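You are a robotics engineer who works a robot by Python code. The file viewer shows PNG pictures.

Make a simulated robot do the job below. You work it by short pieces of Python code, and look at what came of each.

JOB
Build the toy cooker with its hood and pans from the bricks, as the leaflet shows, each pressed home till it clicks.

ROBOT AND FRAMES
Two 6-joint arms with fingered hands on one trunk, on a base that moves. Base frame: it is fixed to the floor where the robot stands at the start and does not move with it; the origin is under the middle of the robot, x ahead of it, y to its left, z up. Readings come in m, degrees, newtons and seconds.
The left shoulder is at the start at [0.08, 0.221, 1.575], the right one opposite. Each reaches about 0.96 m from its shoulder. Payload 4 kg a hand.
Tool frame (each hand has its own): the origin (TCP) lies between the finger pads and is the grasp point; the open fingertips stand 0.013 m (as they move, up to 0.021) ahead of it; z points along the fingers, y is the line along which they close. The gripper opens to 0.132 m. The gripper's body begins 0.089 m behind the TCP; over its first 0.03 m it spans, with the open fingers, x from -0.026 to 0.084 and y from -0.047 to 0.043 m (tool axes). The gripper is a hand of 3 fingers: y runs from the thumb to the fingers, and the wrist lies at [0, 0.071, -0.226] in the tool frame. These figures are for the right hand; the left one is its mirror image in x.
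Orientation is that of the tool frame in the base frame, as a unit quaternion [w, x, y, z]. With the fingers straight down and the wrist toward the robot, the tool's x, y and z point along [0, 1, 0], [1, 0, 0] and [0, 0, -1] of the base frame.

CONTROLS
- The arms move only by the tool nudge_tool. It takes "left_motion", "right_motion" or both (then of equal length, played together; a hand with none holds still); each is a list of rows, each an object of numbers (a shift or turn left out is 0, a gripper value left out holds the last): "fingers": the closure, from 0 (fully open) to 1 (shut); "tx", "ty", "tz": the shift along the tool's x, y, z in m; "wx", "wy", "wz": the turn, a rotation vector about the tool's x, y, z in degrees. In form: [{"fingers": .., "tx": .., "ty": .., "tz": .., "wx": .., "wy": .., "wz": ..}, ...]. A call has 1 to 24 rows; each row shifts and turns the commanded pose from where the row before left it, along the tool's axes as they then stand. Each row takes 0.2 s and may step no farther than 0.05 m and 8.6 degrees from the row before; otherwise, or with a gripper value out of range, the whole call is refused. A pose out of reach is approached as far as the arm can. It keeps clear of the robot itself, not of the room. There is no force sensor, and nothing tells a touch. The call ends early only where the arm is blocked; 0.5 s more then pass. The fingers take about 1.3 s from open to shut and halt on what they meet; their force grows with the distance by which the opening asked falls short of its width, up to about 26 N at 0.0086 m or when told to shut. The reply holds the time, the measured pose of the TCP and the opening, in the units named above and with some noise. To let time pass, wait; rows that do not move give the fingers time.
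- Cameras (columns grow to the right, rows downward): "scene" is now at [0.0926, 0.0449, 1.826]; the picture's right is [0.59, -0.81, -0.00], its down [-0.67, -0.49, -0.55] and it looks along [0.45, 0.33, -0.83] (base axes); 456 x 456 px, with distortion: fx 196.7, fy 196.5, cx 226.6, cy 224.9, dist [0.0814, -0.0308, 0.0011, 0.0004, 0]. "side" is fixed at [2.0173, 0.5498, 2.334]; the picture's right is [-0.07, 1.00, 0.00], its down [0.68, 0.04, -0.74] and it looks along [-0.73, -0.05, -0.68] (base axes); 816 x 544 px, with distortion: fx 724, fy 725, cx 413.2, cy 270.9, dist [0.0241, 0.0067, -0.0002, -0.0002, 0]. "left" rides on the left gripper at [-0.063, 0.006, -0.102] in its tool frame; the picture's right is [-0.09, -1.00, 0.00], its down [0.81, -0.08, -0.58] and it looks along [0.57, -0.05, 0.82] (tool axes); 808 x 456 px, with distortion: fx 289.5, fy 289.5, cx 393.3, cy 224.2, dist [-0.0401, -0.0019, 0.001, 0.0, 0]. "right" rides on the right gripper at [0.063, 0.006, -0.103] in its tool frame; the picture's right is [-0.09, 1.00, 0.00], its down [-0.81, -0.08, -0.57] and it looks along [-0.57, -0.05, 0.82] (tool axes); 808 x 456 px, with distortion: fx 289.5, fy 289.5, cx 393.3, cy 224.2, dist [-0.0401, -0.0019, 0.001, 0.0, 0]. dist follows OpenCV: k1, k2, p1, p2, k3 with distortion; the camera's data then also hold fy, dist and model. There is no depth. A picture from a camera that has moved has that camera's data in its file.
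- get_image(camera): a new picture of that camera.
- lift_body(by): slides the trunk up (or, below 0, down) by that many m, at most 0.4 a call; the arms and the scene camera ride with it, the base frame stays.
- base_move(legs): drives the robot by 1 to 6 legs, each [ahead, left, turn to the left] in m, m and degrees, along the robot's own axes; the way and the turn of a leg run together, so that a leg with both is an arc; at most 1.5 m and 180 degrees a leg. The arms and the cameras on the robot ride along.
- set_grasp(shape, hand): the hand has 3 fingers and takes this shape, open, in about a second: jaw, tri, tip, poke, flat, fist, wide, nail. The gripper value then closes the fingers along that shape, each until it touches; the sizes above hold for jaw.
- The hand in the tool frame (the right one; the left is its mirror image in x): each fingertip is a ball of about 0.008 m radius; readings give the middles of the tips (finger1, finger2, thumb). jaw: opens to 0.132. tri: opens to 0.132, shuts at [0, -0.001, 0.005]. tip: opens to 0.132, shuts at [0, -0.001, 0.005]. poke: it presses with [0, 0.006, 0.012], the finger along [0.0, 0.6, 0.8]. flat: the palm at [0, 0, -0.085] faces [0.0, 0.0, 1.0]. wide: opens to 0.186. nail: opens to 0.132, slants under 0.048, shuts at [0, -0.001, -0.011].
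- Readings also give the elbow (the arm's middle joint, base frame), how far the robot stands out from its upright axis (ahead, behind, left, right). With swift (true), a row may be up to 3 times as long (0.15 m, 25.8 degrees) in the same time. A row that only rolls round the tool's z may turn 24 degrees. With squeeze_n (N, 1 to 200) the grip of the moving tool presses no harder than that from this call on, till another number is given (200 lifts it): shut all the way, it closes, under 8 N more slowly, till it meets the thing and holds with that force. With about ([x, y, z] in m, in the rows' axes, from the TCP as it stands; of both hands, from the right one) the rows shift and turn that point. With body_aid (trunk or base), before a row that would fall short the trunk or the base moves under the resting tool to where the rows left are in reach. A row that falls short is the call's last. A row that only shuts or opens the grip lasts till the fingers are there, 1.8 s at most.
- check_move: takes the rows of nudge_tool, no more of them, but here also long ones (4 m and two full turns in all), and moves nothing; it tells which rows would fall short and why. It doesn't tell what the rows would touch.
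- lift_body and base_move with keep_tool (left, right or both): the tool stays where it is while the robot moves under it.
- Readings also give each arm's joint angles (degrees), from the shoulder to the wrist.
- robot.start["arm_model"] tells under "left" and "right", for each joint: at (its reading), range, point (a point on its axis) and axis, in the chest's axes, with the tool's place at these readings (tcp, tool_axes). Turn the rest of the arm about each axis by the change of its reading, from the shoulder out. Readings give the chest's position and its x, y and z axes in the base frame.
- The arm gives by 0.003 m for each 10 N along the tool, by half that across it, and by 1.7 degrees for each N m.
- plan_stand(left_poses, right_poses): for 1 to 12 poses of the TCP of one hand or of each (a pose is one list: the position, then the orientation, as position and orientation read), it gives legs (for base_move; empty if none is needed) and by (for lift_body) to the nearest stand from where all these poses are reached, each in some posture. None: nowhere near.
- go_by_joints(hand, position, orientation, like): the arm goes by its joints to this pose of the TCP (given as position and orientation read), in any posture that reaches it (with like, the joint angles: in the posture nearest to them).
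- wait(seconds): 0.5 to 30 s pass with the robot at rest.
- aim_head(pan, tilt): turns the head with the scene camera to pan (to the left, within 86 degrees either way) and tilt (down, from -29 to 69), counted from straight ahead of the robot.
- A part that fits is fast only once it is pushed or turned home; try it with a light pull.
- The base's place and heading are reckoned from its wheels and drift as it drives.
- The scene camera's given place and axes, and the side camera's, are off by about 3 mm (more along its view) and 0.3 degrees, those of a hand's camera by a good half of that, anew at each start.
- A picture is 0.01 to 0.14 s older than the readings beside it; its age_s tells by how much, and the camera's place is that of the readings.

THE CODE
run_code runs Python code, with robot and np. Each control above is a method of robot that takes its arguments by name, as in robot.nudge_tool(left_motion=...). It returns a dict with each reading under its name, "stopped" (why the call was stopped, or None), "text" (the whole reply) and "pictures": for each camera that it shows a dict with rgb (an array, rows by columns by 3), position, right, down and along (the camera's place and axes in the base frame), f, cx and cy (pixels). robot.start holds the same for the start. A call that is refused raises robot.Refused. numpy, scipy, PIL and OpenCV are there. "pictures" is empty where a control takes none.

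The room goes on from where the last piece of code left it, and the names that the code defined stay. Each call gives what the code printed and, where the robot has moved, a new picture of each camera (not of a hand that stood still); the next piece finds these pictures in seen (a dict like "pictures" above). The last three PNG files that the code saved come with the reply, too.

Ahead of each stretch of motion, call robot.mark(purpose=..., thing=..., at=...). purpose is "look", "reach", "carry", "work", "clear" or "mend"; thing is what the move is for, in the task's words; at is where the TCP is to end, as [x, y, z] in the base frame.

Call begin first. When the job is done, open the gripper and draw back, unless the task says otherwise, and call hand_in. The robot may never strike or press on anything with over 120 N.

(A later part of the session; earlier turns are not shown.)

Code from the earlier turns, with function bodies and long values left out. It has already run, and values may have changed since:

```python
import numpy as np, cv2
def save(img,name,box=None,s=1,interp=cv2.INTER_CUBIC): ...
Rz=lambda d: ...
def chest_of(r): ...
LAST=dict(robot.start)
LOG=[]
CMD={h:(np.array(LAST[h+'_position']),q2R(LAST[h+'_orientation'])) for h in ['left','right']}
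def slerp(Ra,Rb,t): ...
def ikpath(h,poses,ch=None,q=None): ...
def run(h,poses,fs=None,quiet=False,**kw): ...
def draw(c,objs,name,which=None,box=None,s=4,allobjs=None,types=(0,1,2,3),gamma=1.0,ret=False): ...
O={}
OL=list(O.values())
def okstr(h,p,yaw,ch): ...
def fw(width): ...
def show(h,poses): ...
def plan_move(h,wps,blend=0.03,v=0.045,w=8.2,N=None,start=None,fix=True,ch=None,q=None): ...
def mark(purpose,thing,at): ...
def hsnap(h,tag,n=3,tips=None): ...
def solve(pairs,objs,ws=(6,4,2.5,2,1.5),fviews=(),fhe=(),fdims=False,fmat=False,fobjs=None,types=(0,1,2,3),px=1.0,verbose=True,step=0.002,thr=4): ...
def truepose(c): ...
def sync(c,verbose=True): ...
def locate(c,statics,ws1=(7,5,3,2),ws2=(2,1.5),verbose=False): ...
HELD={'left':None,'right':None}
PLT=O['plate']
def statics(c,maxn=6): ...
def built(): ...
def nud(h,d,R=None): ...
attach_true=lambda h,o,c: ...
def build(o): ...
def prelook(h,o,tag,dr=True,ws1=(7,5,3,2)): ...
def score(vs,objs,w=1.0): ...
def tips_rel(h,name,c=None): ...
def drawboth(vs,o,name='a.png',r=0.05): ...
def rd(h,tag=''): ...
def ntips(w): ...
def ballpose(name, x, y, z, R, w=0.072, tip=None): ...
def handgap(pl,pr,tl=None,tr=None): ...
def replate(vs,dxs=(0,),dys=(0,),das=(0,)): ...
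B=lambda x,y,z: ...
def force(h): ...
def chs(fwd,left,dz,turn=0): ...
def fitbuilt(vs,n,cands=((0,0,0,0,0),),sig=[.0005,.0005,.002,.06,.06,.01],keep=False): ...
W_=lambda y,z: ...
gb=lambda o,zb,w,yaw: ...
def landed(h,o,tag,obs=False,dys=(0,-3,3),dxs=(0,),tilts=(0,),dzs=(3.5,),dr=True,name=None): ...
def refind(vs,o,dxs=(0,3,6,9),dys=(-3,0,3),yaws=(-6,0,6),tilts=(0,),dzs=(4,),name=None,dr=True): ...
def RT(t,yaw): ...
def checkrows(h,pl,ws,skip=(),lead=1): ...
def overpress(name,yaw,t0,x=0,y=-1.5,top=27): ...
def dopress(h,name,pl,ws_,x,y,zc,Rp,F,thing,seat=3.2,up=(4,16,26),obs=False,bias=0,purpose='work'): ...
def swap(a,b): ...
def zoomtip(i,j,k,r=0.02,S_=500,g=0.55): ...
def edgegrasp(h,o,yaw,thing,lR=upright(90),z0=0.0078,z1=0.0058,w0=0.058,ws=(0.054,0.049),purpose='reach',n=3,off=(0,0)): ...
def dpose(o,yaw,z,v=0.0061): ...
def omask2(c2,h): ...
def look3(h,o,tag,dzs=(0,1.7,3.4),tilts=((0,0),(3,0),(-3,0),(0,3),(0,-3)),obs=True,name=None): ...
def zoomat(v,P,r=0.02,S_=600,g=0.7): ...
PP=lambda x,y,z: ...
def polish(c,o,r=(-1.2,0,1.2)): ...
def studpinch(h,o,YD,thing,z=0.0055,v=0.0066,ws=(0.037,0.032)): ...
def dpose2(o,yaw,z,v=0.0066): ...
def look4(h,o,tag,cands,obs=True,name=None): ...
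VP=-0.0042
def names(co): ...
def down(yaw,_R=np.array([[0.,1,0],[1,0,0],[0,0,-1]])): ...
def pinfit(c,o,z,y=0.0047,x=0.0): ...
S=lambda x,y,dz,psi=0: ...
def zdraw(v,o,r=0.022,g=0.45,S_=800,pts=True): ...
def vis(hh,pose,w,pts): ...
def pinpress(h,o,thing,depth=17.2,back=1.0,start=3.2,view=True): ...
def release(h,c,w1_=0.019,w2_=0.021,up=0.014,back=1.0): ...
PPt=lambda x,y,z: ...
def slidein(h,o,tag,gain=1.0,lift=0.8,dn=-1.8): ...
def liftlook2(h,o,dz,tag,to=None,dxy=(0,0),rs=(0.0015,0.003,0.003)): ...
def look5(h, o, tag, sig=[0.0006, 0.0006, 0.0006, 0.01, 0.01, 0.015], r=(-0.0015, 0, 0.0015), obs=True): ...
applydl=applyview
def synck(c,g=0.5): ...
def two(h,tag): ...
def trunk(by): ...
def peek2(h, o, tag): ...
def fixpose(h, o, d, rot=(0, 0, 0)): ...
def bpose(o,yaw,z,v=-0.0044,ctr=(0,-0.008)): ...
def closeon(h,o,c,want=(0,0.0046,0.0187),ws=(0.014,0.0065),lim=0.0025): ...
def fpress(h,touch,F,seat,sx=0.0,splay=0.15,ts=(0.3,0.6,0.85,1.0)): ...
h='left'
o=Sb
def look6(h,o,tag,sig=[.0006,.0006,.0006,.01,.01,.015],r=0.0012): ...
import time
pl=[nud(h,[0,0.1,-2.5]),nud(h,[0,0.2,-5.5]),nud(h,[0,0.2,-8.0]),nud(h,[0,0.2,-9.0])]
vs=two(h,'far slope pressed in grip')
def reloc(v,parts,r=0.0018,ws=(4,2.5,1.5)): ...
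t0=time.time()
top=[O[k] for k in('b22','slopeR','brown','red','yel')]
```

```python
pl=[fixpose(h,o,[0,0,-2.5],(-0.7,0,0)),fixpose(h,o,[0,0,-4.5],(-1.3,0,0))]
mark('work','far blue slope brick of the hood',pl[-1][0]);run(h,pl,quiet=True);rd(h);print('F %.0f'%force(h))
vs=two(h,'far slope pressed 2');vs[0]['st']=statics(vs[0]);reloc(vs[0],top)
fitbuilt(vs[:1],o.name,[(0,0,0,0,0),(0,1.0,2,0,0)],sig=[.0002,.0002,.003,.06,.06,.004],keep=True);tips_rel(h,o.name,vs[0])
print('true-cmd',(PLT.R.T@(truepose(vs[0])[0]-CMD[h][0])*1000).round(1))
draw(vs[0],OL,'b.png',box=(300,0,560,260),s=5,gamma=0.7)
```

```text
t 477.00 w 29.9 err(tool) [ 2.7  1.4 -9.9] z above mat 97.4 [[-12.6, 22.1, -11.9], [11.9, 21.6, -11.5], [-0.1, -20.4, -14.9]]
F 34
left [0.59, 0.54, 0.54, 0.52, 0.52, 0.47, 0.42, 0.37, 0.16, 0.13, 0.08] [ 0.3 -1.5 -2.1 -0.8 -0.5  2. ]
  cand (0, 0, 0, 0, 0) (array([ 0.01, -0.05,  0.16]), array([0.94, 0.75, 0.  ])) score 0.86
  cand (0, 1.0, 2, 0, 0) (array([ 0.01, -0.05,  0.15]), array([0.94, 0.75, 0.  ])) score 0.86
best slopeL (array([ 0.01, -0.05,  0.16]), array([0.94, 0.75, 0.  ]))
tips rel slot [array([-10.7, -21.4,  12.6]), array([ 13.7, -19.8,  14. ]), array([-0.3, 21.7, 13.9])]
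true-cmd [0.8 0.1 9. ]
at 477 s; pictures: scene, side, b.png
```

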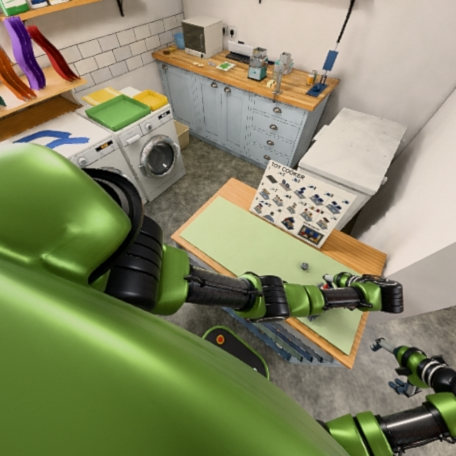

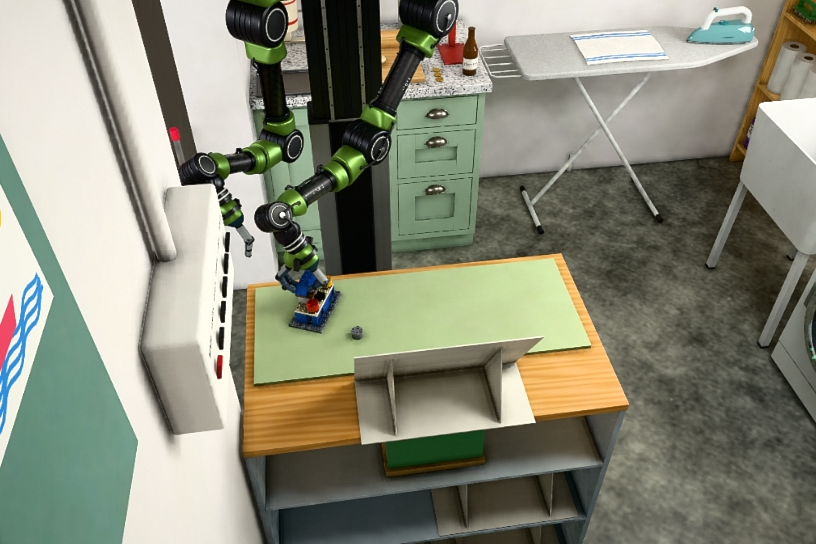

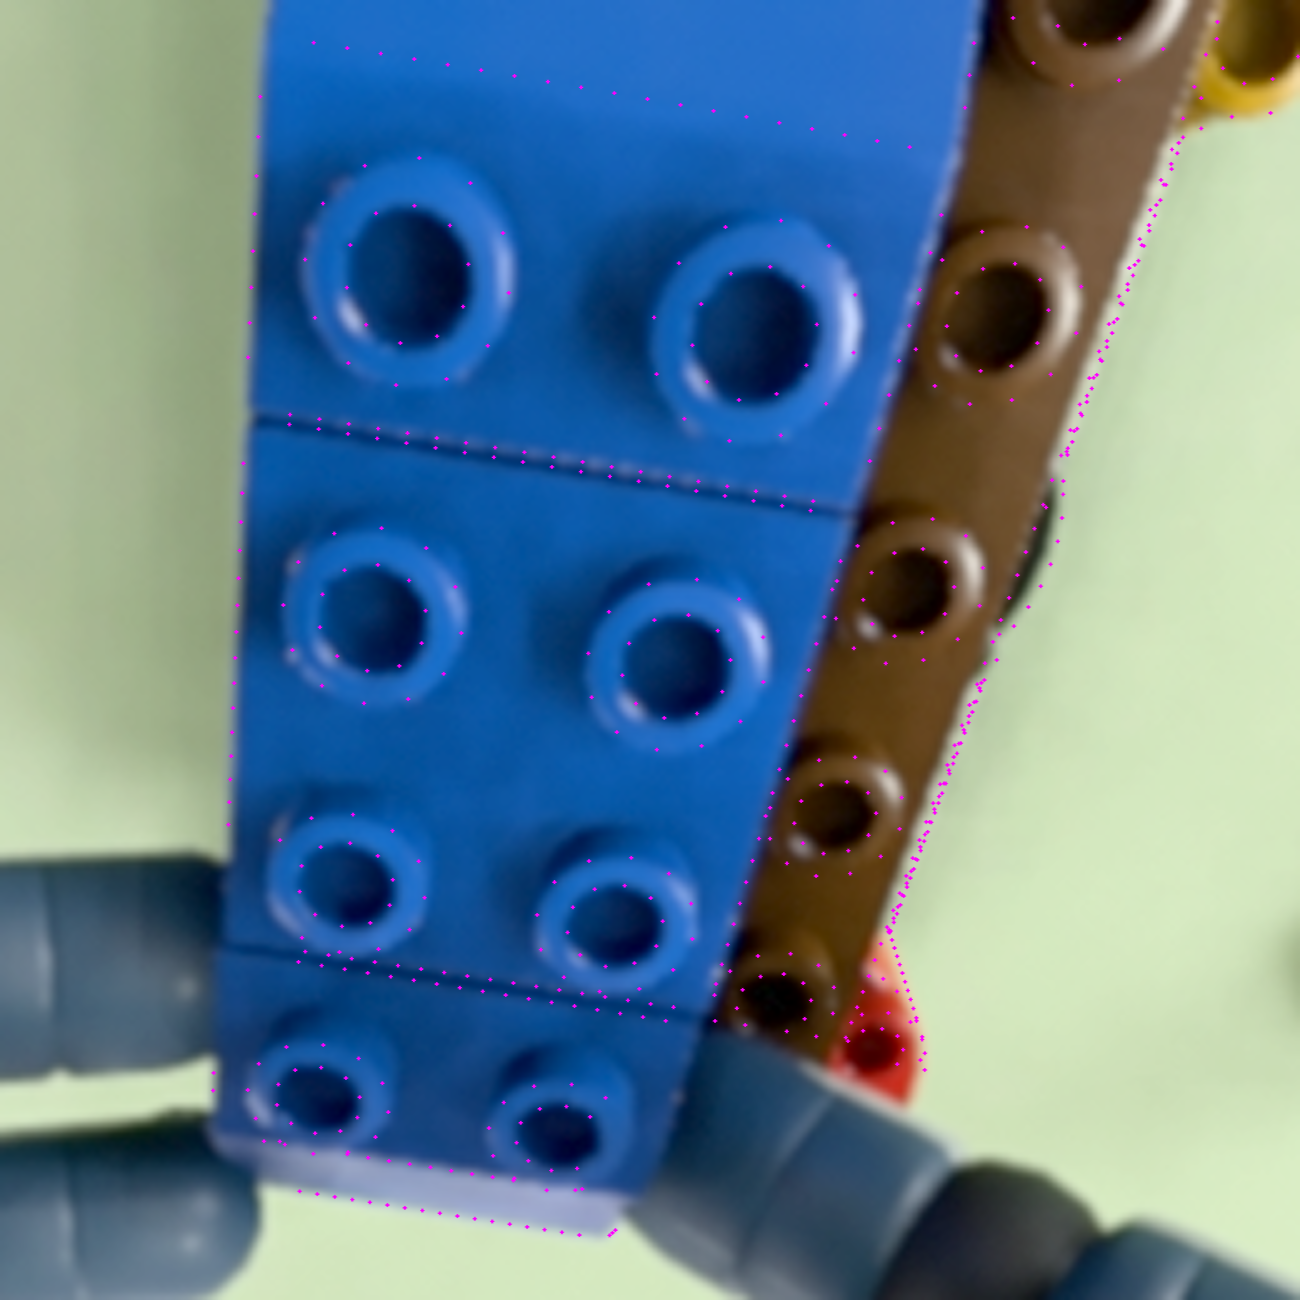

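```python
pl=[fixpose(h,o,[0,0,-2.7],(-0.8,0,0))]
run(h,pl,quiet=True);rd(h);print('F %.0f'%force(h))
vs=two(h,'far slope pressed 3');vs[0]['st']=statics(vs[0]);reloc(vs[0],top[:3])
fitbuilt(vs[:1],o.name,[(0,0,0,0,0),(0,1.0,2,0,0)],sig=[.0002,.0002,.003,.06,.06,.004],keep=True);tips_rel(h,o.name,vs[0])
for n in('b22','slopeR'): fitbuilt(vs[:1],n,[(0,0,0,0,0)],sig=[.0002,.0002,.003,.06,.06,.004])
print('true-cmd',(PLT.R.T@(truepose(vs[0])[0]-CMD[h][0])*1000).round(1))
draw(vs[0],OL,'b.png',box=(300,0,560,260),s=5,gamma=0.7)
```

```text
t 477.70 w 30.2 err(tool) [  3.8   0.7 -11.2] z above mat 96.1 [[-12.6, 22.1, -11.9], [11.9, 21.6, -11.5], [-0.1, -20.4, -14.9]]
F 38
left [0.67, 0.67, 0.61, 0.61, 0.59, 0.57, 0.51, 0.25, 0.18, 0.12, 0.09] [ 0.5 -1.6 -0.6 -1.4 -1.3  2.8]
  cand (0, 0, 0, 0, 0) (array([ 0.01, -0.07,  0.23]), array([1.03, 0.71, 0.01])) score 0.86
  cand (0, 1.0, 2, 0, 0) (array([ 0.01, -0.07,  0.23]), array([1.01, 0.71, 0.01])) score 0.87
best slopeL (array([ 0.01, -0.07,  0.23]), array([1.01, 0.71, 0.01]))
tips rel slot [array([-10.7, -21.3,  12.3]), array([ 13.7, -19.7,  13.9]), array([-0.2, 21.8, 13.4])]
  cand (0, 0, 0, 0, 0) (array([-0.04, -0.03,  0.03]), array([-0.04,  0.14, -0.01])) score 0.96
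best b22 (array([-0.04, -0.03,  0.03]), array([-0.04,  0.14, -0.01]))
  cand (0, 0, 0, 0, 0) (array([0.01, 0.02, 0.2 ]), array([-0.09, -0.01, -0.03])) score 0.66
best slopeR (array([0.01, 0.02, 0.2 ]), array([-0.09, -0.01, -0.03]))
true-cmd [ 0.9  0.  11.4]
at 478 s; pictures: scene, side, b.png
```

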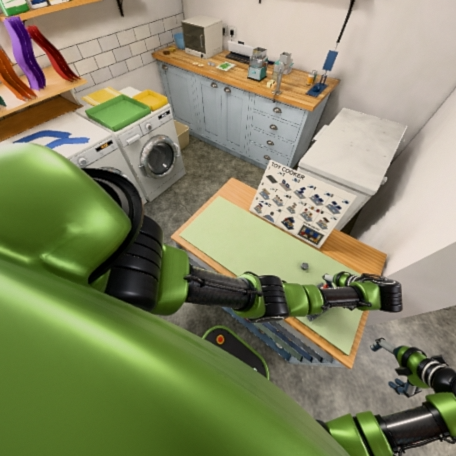

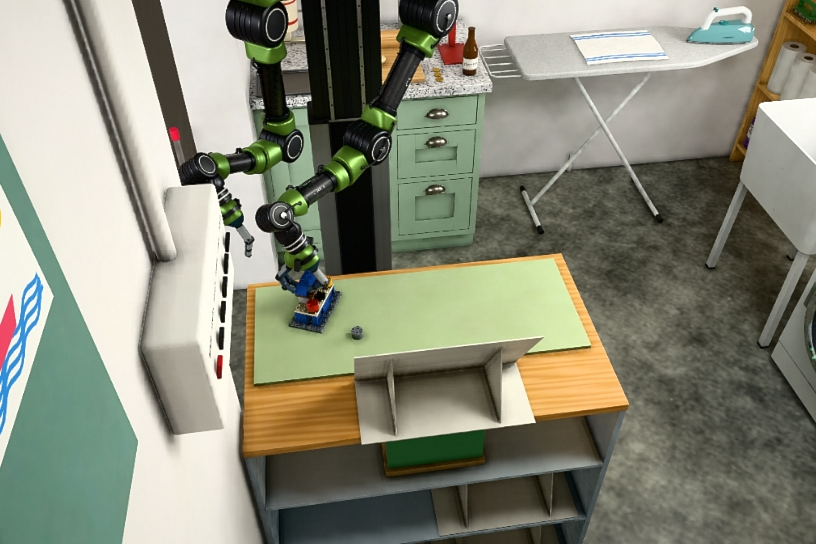

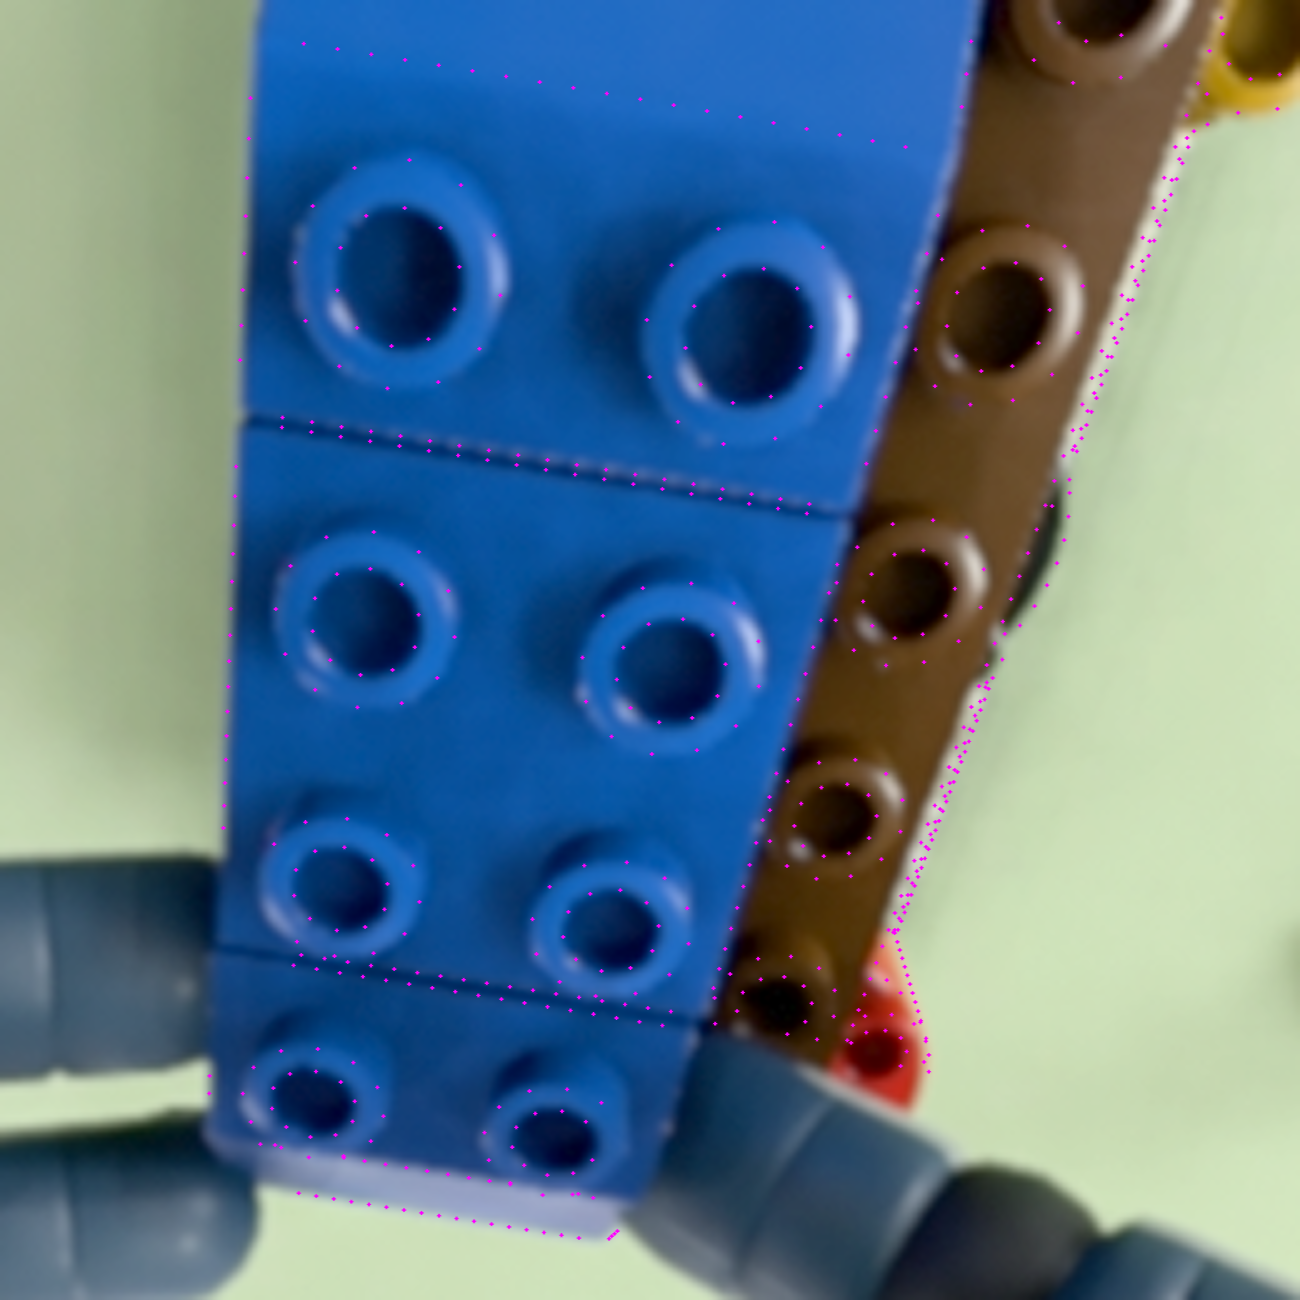

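```python
Rp=down(PLT.yaw+270)
c=vs[0];p_,R_t=truepose(c);pc,Rq=CMD[h];base=np.r_[pc[:2],p_[2]];Rq2=slerp(Rq,R_t,0.6)
rl=[(np.r_[pc[:2],pc[2]+0.45*(p_[2]-pc[2])],slerp(Rq,Rq2,0.4)),(np.r_[pc[:2],pc[2]+0.9*(p_[2]-pc[2])],slerp(Rq,Rq2,0.8)),(base+[0,0,0.0015],Rq2),(base+[0,0,0.0025],Rq2),(base+[0,0,0.004],Rq2)]
hv=ballpose(o.name,6.5,0.0,31+8,Rp)
pl=rl+[(base+[0,0,0.016],slerp(Rq2,Rp,0.2)),(base*0.7+hv[0]*0.3+[0,0,0.024],slerp(Rq2,Rp,0.5)),(base*0.25+hv[0]*0.75+[0,0,0.013],slerp(Rq2,Rp,0.85)),hv,hv]
ws_=[0.0245,0.0245,0.0245,0.038,0.041,0.046,0.06,0.072,0.072,0.072]
HELD[h]=None;m_=checkrows(h,pl[4:],ws_[4:]);print(handgap(pl,[CMD['right']],ntips(0.072),None));show(h,pl)
assert m_>-0.0005 and ikpath(h,pl)[1].max()<5e-4
mark('reach','top of the far blue slope brick',hv[0]);run(h,pl,[None]*3+[fw(w) for w in ws_[3:]],quiet=True);rd(h)
vs=two(h,'far slope released');build(o);replate(vs);reloc(vs[0],top);tips_rel(h,o.name,vs[0]);print('true-cmd',(PLT.R.T@(truepose(vs[0])[0]-CMD[h][0])*1000).round(1))
fitbuilt(vs,o.name,[(0,0,0,0,0),(0,1.2,2,0,0)],sig=[.0002,.0002,.003,.06,.06,.004],keep=True)
drawboth(vs,o)
```

```text
rows clear: brown -0.3 T0.0.00@0 w46 | slopeL 2.0 f0.0.00@0 w41 | b22 4.6 f0.0.00@0 w41 | wh2 12.3 T0.0.00@0 w41 ik 1e-05
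(np.float64(0.06757295067413192), 0)
left 10 rows; max err 0.0000 q4 min 51 q6 min -106.9 q7 [-64. -77.] bad rows [] z min 0.981
 t 480.00 w 72.3 err(tool) [ 1.4 -1.1 -1.3] z above mat 141.0 [[-12.1, 42.8, 4.9], [11.5, 43.7, 4.7], [-0.4, -44.9, 4.4]]
search plate 0.72 [0.6352 0.1919 0.8913] -12.3
plate [0.6351 0.1915 0.8913] -12.27 score 0.74
left [0.66, 0.66, 0.66, 0.66, 0.66, 0.66, 0.66, 0.66, 0.61, 0.46, 0.41] [-0.4 -0.1 -0.1  0.8 -1.1 -0.4]
tips rel slot [array([-5.1,  1.4, 40.9]), array([18.5,  0.3, 41.1]), array([ 7. , 89. , 41.2])]
true-cmd [1.7 0.8 2. ]
  cand (0, 0, 0, 0, 0) (array([ 0.05, -0.02,  0.44]), array([ 0.68, -0.42,  0.05])) score 0.70
  cand (0, 1.2, 2, 0, 0) (array([ 0.06, -0.01,  0.42]), array([ 0.68, -0.18,  0.07])) score 0.75
best slopeL (array([ 0.06, -0.01,  0.42]), array([ 0.68, -0.18,  0.07]))
at 480 s; pictures: scene, left, side, a.png
```

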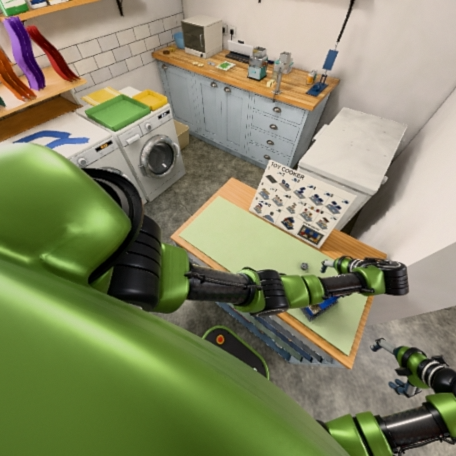

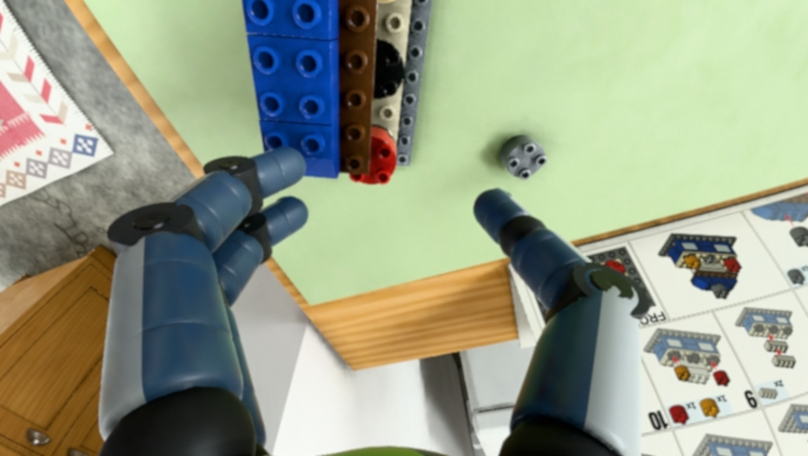

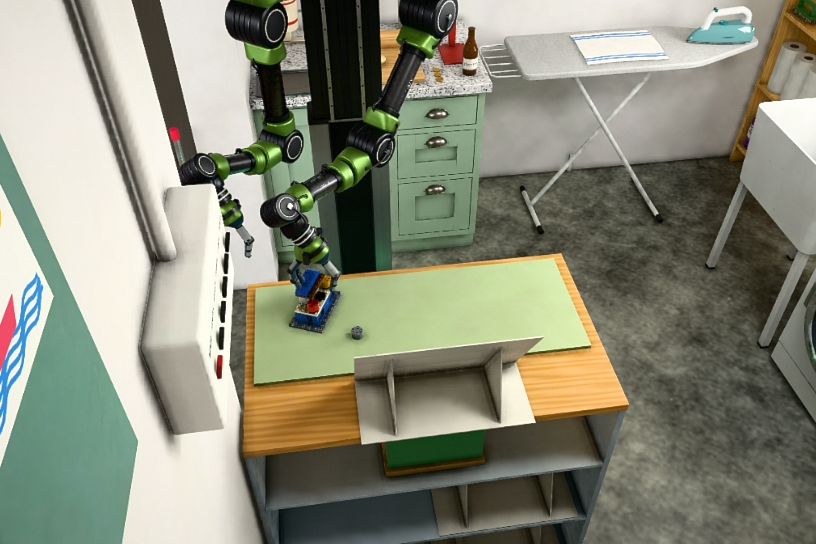

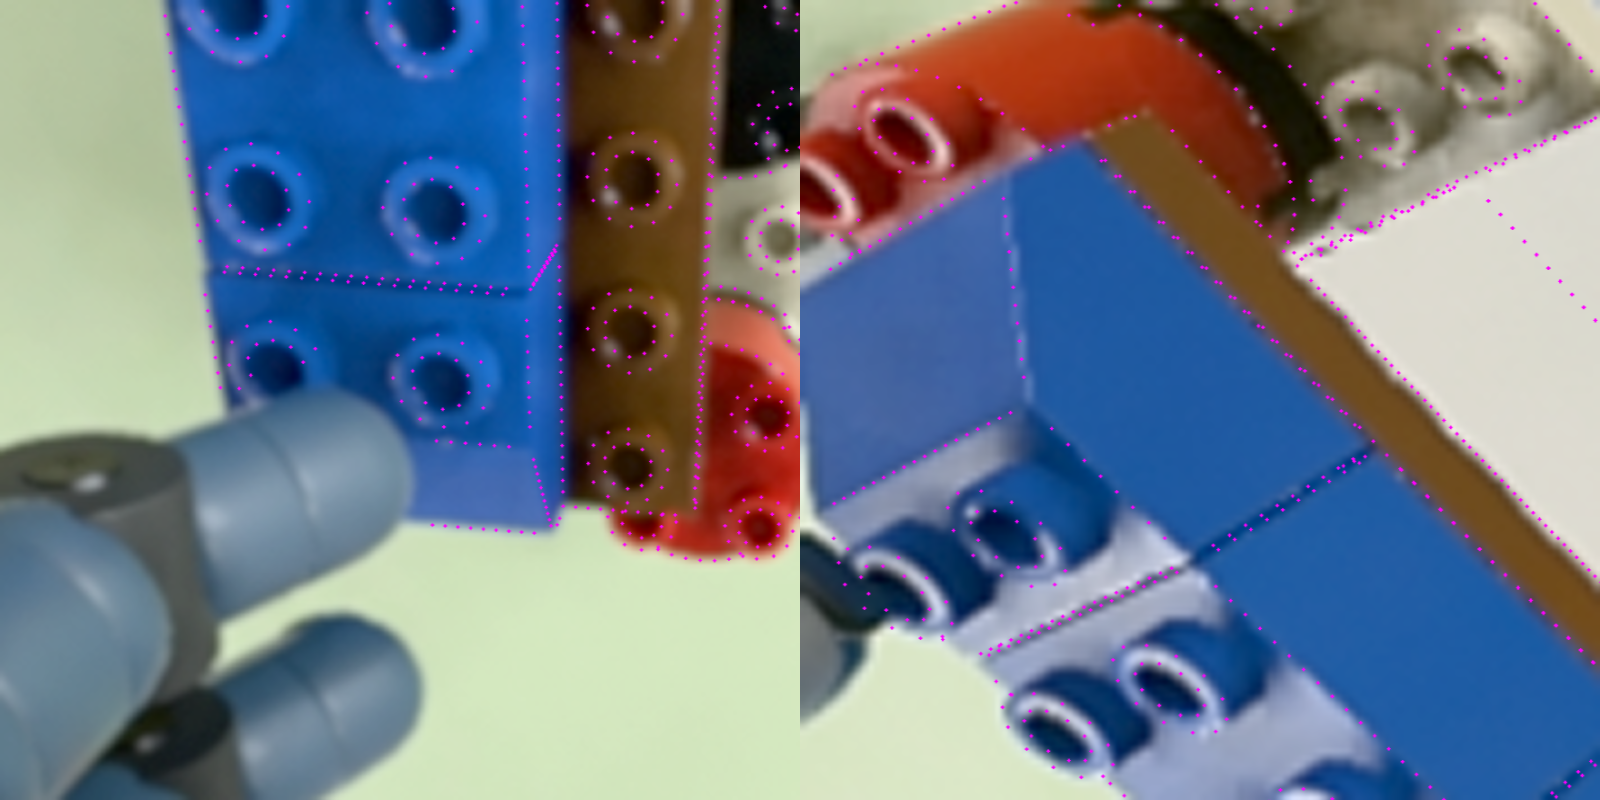

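```python
pp=fpress(h,10.2,41,0.4,sx=0.3,splay=0.09);assert ikpath(h,pp)[1].max()<5e-4
mark('work','far blue slope brick of the hood',pp[-1][0]);run(h,pp,quiet=True);rd(h,'pressed');print('F %.0f'%force(h))
vs=two(h,'far slope finger pressed');replate(vs);reloc(vs[0],top);tips_rel(h,o.name,vs[0]);print('true-cmd',(PLT.R.T@(truepose(vs[0])[0]-CMD[h][0])*1000).round(1))
fitbuilt(vs,o.name,[(0,0,0,0,0),(0,0.6,1,0,0)],sig=[.0002,.0002,.003,.06,.06,.004],keep=True)
fitbuilt(vs,'b22',[(0,0,0,0,0)],sig=[.0002,.0002,.003,.06,.06,.004])
drawboth(vs,o)
```

```text
pressed t 481.50 w 72.2 err(tool) [  3.5   1.3 -11.9] z above mat 126.2 [[-12.1, 44.6, 4.2], [11.5, 43.7, 4.7], [-0.4, -44.9, 4.4]]
F 40
search plate 0.69 [0.6351 0.1917 0.8913] -12.7
plate [0.6353 0.1916 0.8913] -12.37 score 0.74
left [0.67, 0.67, 0.66, 0.66, 0.66, 0.66, 0.65, 0.65, 0.56, 0.44, 0.41] [ 0.2 -0.2 -0.8  0.2 -1.   0. ]
tips rel slot [array([-4.6,  2.5, 28.5]), array([19. ,  3.1, 27.9]), array([ 8. , 91.8, 25.1])]
true-cmd [ 2.3  0.1 12.7]
  cand (0, 0, 0, 0, 0) (array([ 0.05, -0.02, -0.01]), array([-0.2 ,  0.18,  0.07])) score 0.83
  cand (0, 0.6, 1, 0, 0) (array([ 0.06, -0.02, -0.  ]), array([-0.22,  0.14,  0.08])) score 0.83
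best slopeL (array([ 0.05, -0.02, -0.01]), array([-0.2 ,  0.18,  0.07]))
  cand (0, 0, 0, 0, 0) (array([-0.06, -0.04,  0.04]), array([-0.29,  0.19, -0.01])) score 0.85
best b22 (array([-0.06, -0.04,  0.04]), array([-0.29,  0.19, -0.01]))
at 481 s; pictures: scene, left, side, a.png
```

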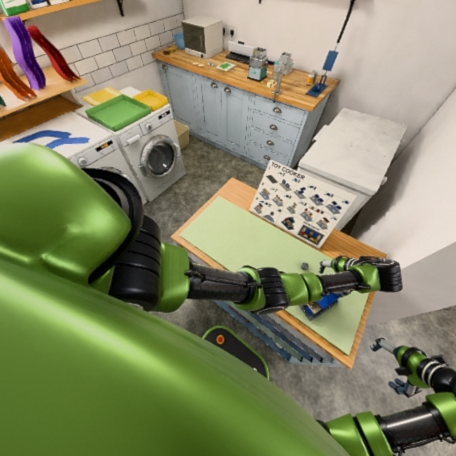

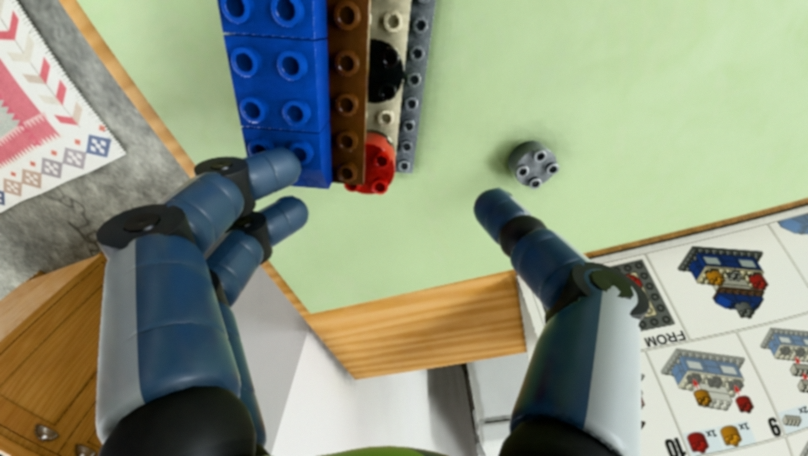

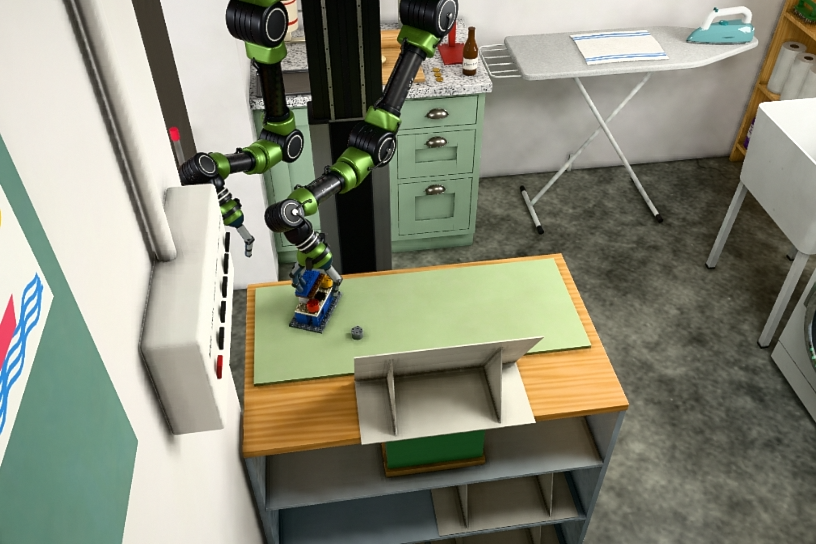

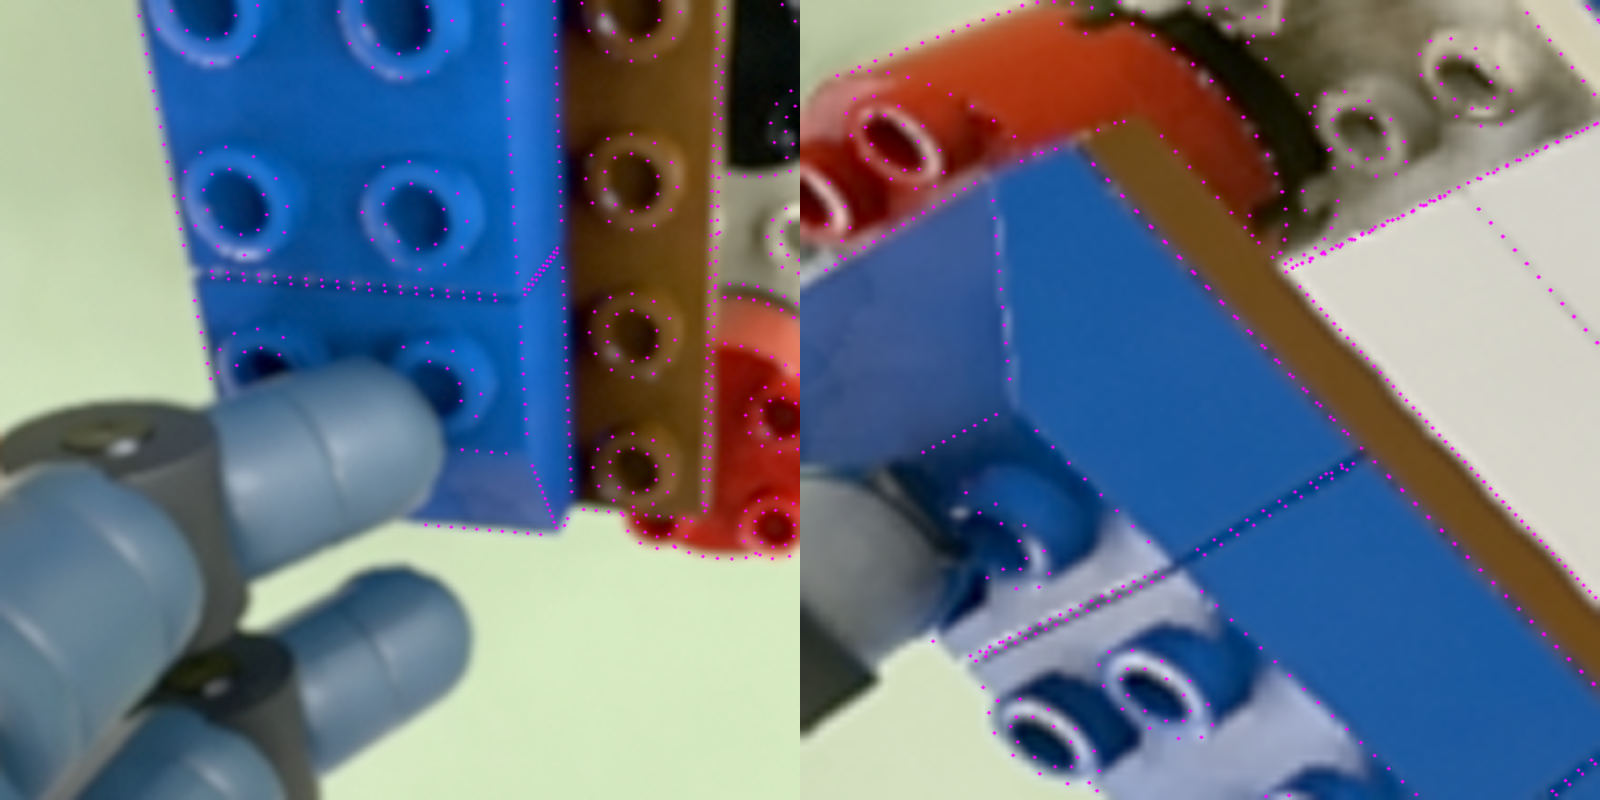

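```python
build(o);g=O['grey'];print(g.p,g.yaw,g.kind,g.h(),VP)
ch=chest_of(LAST)
for k in range(4):
    yy=(g.yaw+45+90*k)%360;print(okstr('left',dpose(g,yy,0.0188,VP)[0],yy,ch),end=' | ')
    yy=(PLT.yaw+45+90*k)%360;print(okstr('left',PPt(0,-16,134),yy,ch))
draw(vs[0],OL,'a.png',box=(470,100,600,230),s=7,gamma=0.8)
```

```text
[0.7235 0.3165 0.8913] 43.670303795923466 round 0.019199952948962283 -0.0042
  88[ 36, -72,  84]  |   32[ 59,-113,  67] 
 178[ 58, -44,-157]  |  122[ 86, -69, 149] 
 268[ 19, -83, -59]X |  212[ 77, -87,-111] 
 358[ 29,-110,  12]X |  302[ 48,-115, -28]X
at 481 s; pictures: a.png
```

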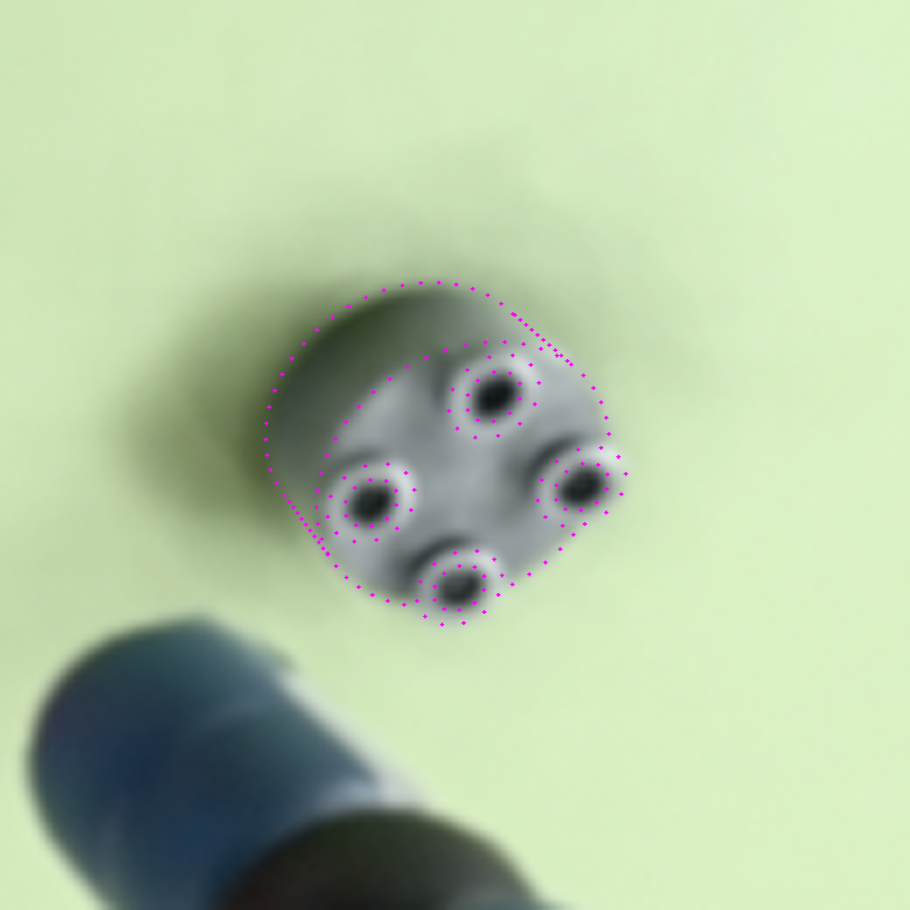

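```python
L_=[(i,c['cam'],c['tag']) for i,c in enumerate(LOG) if any(k in c['tag'] for k in('red','yel','b22')) and 'obs' not in c['tag']];print(L_)
ii=[i for i,cm,t in L_ if 'lift' in t][:3]
save(np.concatenate([LOG[i]['rgb'][120:320,280:520] for i in ii],1),'a.png',s=2)
am=robot.start['arm_model']['left'];print(am.keys() if isinstance(am,dict) else type(am))
try:
    for j in (am['joints'] if 'joints' in am else am.values()): print(j['range'] if isinstance(j,dict) and 'range' in j else '')
except Exception as e: print(e)
print(LAST['left_joint angles'])
```

```text
[(191, 'left', 'cream2 squared'), (260, 'right', 'red hover'), (261, 'right', 'red down'), (262, 'right', 'red lifted'), (263, 'right', 'red hover slot'), (265, 'right', 'red set'), (267, 'right', 'red set2'), (269, 'right', 'red set3'), (271, 'right', 'red pressed'), (273, 'left', 'yel hover'), (274, 'left', 'yel lifted'), (275, 'left', 'yel hover slot'), (277, 'left', 'yel hover slot b'), (279, 'left', 'yel low'), (281, 'left', 'yel set'), (283, 'left', 'yel pressed'), (295, 'left', 'b22 hover'), (296, 'left', 'b22 down'), (297, 'left', 'b22 lifted'), (298, 'left', 'b22 hover slot'), (300, 'left', 'b22 low'), (302, 'left', 'b22 set'), (304, 'left', 'b22 pressed')]
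dict_keys(['at', 'range', 'point', 'axis', 'slides', 'tcp', 'tool_axes'])







[-44.2, 36.8, 0.0, 55.8, -36.7, -104.1, -76.2]
at 481 s; pictures: a.png
```

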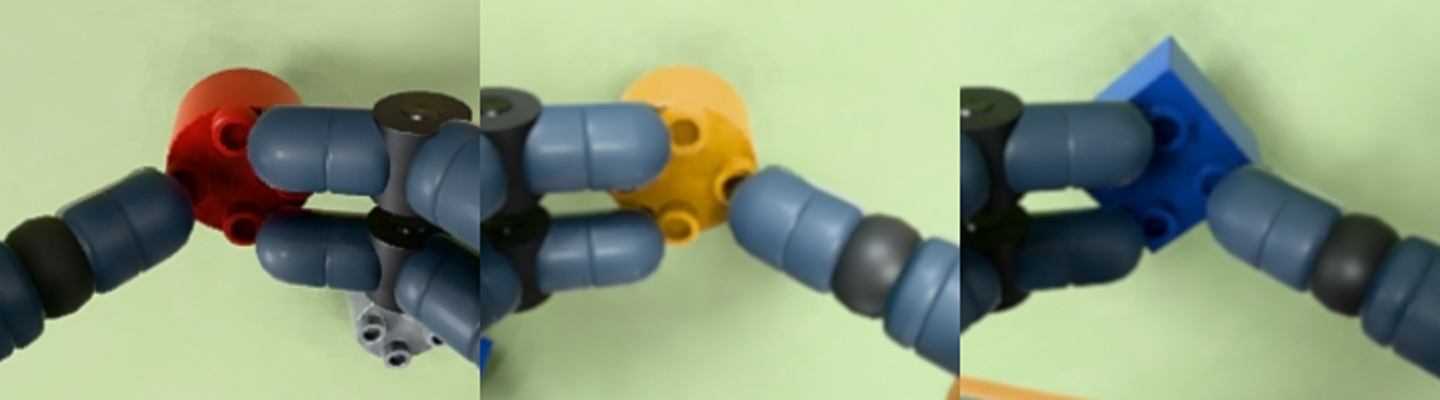

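```python
print(am['range'])
o=g;YD=(g.yaw+135)%360
un=[(pp[-1][0]*0.5+pp[2][0]*0.5,pp[0][1]),pp[2],pp[1],(pp[1][0]*0.45+pp[0][0]*0.55,pp[0][1]),(pp[0][0]+[0,0,0.001],pp[0][1]),(pp[0][0]+[0,0,0.012],pp[0][1])]
un=un[1:]
hv=dpose(o,YD,0.0185+0.028,VP)
pm_=plan_move(h,[(un[-1][0]+[0.008,0.04,0.008],down(245)),(hv[0]+[-0.005,-0.005,0.05],down(200)),hv],blend=0.03,v=0.04,start=un[-1])
pl=un+pm_+[pm_[-1]];ws_=[0.072]*(len(un)+1)+list(np.linspace(0.072,0.020,len(pm_)-3))+[0.020]*3
Q=show(h,pl);checkrows(h,pl[len(un)-1:],ws_[len(un)-1:]);checkrows(h,[dpose(o,YD,0.0188,-0.0046)],[0.020],skip=(o,))
for (p,R),q,w_ in zip(pl,Q,ws_): print(p.round(4),round(np.degrees(np.arctan2(R[1,1],R[0,1]))%360,1),q.round(0),round(w_,3))
```

```text
[[-107.0, 107.0], [-66.0, 124.0], [0.0, 0.0], [2.0, 147.0], [-164.0, 164.0], [-115.0, 115.0], [-172.0, 172.0]]
left 17 rows; max err 0.0000 q4 min 53 q6 min -106.6 q7 [ -75. -159.] bad rows [] z min 0.938
rows clear: slopeL 9.7 f0.0.00@0 w72 | b22 12.1 f0.0.00@0 w72 | grey 25.3 T0.0.00@11 w20 | brown 28.9 f0.0.00@0 w72 ik 1e-05
rows clear: mat 21.0 T0.0.00@0 w20 | plate 70.0 f0.0.75@0 w20 | pan2 74.9 f1.1.00@0 w20 | cream1 75.5 f1.1.00@0 w20 ik 0.0
[0.6783 0.2123 1.0117] 257.6 [ -45.   37.    0.   53.  -38. -104.  -75.] 0.072
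[0.6781 0.2113 1.0162] 257.6 [ -45.   37.    0.   54.  -38. -104.  -75.] 0.072
[0.6779 0.2107 1.019 ] 257.6 [ -45.   37.    0.   55.  -38. -105.  -75.] 0.072
[0.6778 0.2102 1.0223] 257.6 [ -45.   37.    0.   55.  -38. -105.  -76.] 0.072
[0.6778 0.2102 1.0333] 257.6 [ -45.   37.    0.   57.  -39. -107.  -77.] 0.072
[0.6809 0.225  1.0361] 252.9 [ -44.   35.    0.   62.  -40. -105.  -83.] 0.072
[0.6864 0.2449 1.036 ] 245.0 [ -42.   32.    0.   67.  -40. -100.  -92.] 0.072
[0.6924 0.2598 1.0309] 237.2 [-40.  30.   0.  69. -40. -94. -99.] 0.065
[0.6987 0.2715 1.0226] 229.3 [ -39.   28.    0.   71.  -38.  -88. -106.] 0.057
[0.7051 0.2822 1.0133] 221.5 [ -37.   27.    0.   72.  -36.  -82. -113.] 0.05
[0.7115 0.2928 1.0039] 213.6 [ -35.   25.    0.   72.  -34.  -76. -121.] 0.042
[0.7173 0.3021 0.9931] 205.8 [ -34.   24.    0.   72.  -30.  -70. -129.] 0.035
[0.7218 0.3092 0.98  ] 197.9 [ -32.   23.    0.   71.  -26.  -64. -137.] 0.027
[0.7249 0.3135 0.9642] 190.1 [ -31.   23.    0.   69.  -21.  -58. -145.] 0.02
[0.7269 0.3156 0.946 ] 182.2 [ -29.   23.    0.   66.  -16.  -52. -155.] 0.02
[0.7277 0.3164 0.9378] 178.7 [ -29.   23.    0.   65.  -13.  -50. -159.] 0.02
[0.7277 0.3164 0.9378] 178.7 [ -29.   23.    0.   65.  -13.  -50. -159.] 0.02
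at 481 s; pictures: none, as the robot has not moved
```

```python
mark('reach','grey round brick',hv[0]);run(h,pl,[None]*(len(un)+1)+[fw(w) for w in ws_[len(un)+1:]]);rd(h)
cr=hsnap('right','hood from the rear 2');cr['mask']=cr['mask']|omask2(cr,'left');replate([cr])
for n in('slopeL','b22','slopeR'): fitbuilt([cr],n,[(0,0,0,0,0)],sig=[.0002,.0002,.003,.06,.06,.004])
c=prelook(h,o,'grey hover')
```

```text
left t=485.2 pos [0.7317 0.3152 0.9381] err mm [ 4.  -1.2  0.3] rot err [ 0.16 -0.16  0.36] grip 0.0199 q [-29.3, 22.3, 0.0, 66.1, -13.8, -50.2, -158.5] chest z 1.5443 stopped None
 t 485.20 w 19.9 err(tool) [ 1.1 -4.  -0.3] z above mat 46.8 [[-12.4, 17.6, -10.8], [11.8, 17.5, -11.3], [-0.5, -19.1, -11.7]]
search plate 0.7 [0.6348 0.1917 0.8913] -12.4
plate [0.6351 0.192  0.8913] -12.41 score 0.70
  cand (0, 0, 0, 0, 0) (array([-0.03, -0.  ,  0.01]), array([-0.27, -0.1 , -0.01])) score 0.73
best slopeL (array([-0.03, -0.  ,  0.01]), array([-0.27, -0.1 , -0.01]))
  cand (0, 0, 0, 0, 0) (array([ 0.03,  0.01, -0.01]), array([-0.4 , -0.21,  0.02])) score 0.83
best b22 (array([ 0.03,  0.01, -0.01]), array([-0.4 , -0.21,  0.02]))
  cand (0, 0, 0, 0, 0) (array([0.02, 0.01, 0.04]), array([-0.51,  0.24,  0.01])) score 0.94
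best slopeR (array([0.02, 0.01, 0.04]), array([-0.51,  0.24,  0.01]))
grey hover/grey:108/126 0.64 |
grey [0.7245 0.3167 0.8913] yaw 34.78 moved mm [ 0.9  0.1 -0. ] deg -8.9 dl [ 0.   0.1 -0.2 -0.2  0.   0. ]
true-cmd mm [4.13 0.17 0.68] deg [ 0.15 -0.15  0.4 ] | true-meas [0.15 1.38 0.34]
at 485 s; pictures: scene, left, side, a.png
```

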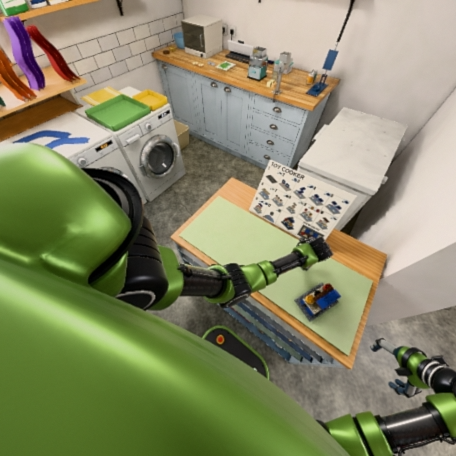

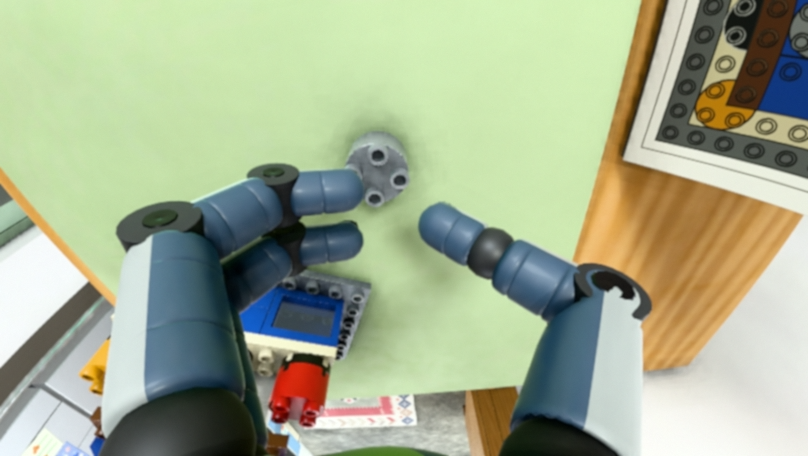

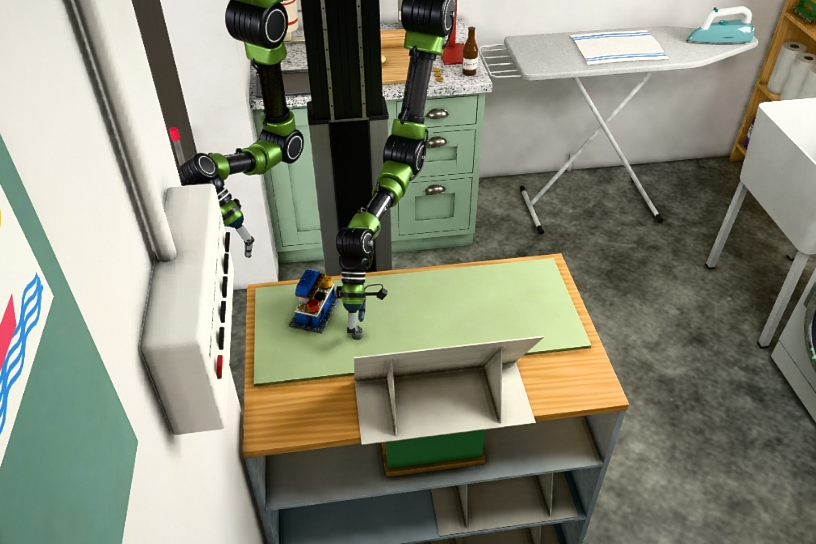

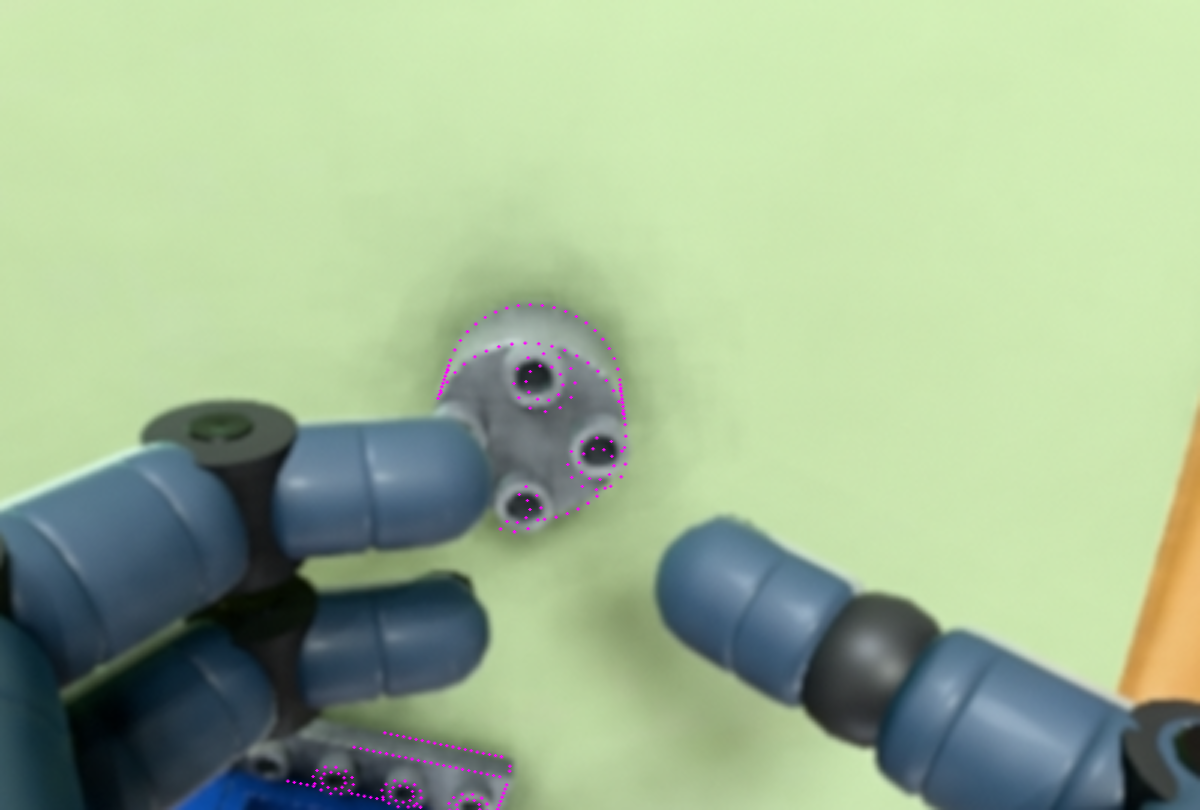

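```python
o.R=Rz(43.67)
solve([(c,[o])],OL,ws=(2,1.5,1.2),fobjs={o:None});print(o.p,o.yaw,score([c],[o],0.7))
c['st']=[x for x in statics(c,7) if x is not o];print([x.name for x in c['st']])
solve([(c,[o]+built())],OL,ws=(2,1.5,1.2),fviews=[c],fobjs={o:None});print(o.p,o.yaw,score([c],[o],0.7),(c['dl']*1000).round(1));sync(c)
draw(c,OL,'a.png',box=(240,100,480,430),s=4,gamma=0.8)
```

```text
grey hover/grey:119/129 0.34 |
[0.7245 0.317  0.8913] 44.28921897363427 0.4566204221085839
[]
grey hover/grey:119/130 0.32 | grey hover/plate:231/247 0.33 | grey hover/pan1:4/4 0.51 | grey hover/red:102/107 0.39 | grey hover/cream1:45/48 0.29 | grey hover/win2:26/27 0.28 | grey hover/brown:2/2 0.34 |
[0.7236 0.3174 0.8913] 44.06868561051197 0.40415491888660593 [-0.8 -0.2 -0.3 -0.2 -0.1  0.4]
true-cmd mm [-0.86  0.24 -0.09] deg [-0.   -0.01 -0.02] | true-meas [-0.7   1.63  0.25]
at 485 s; pictures: a.png
```

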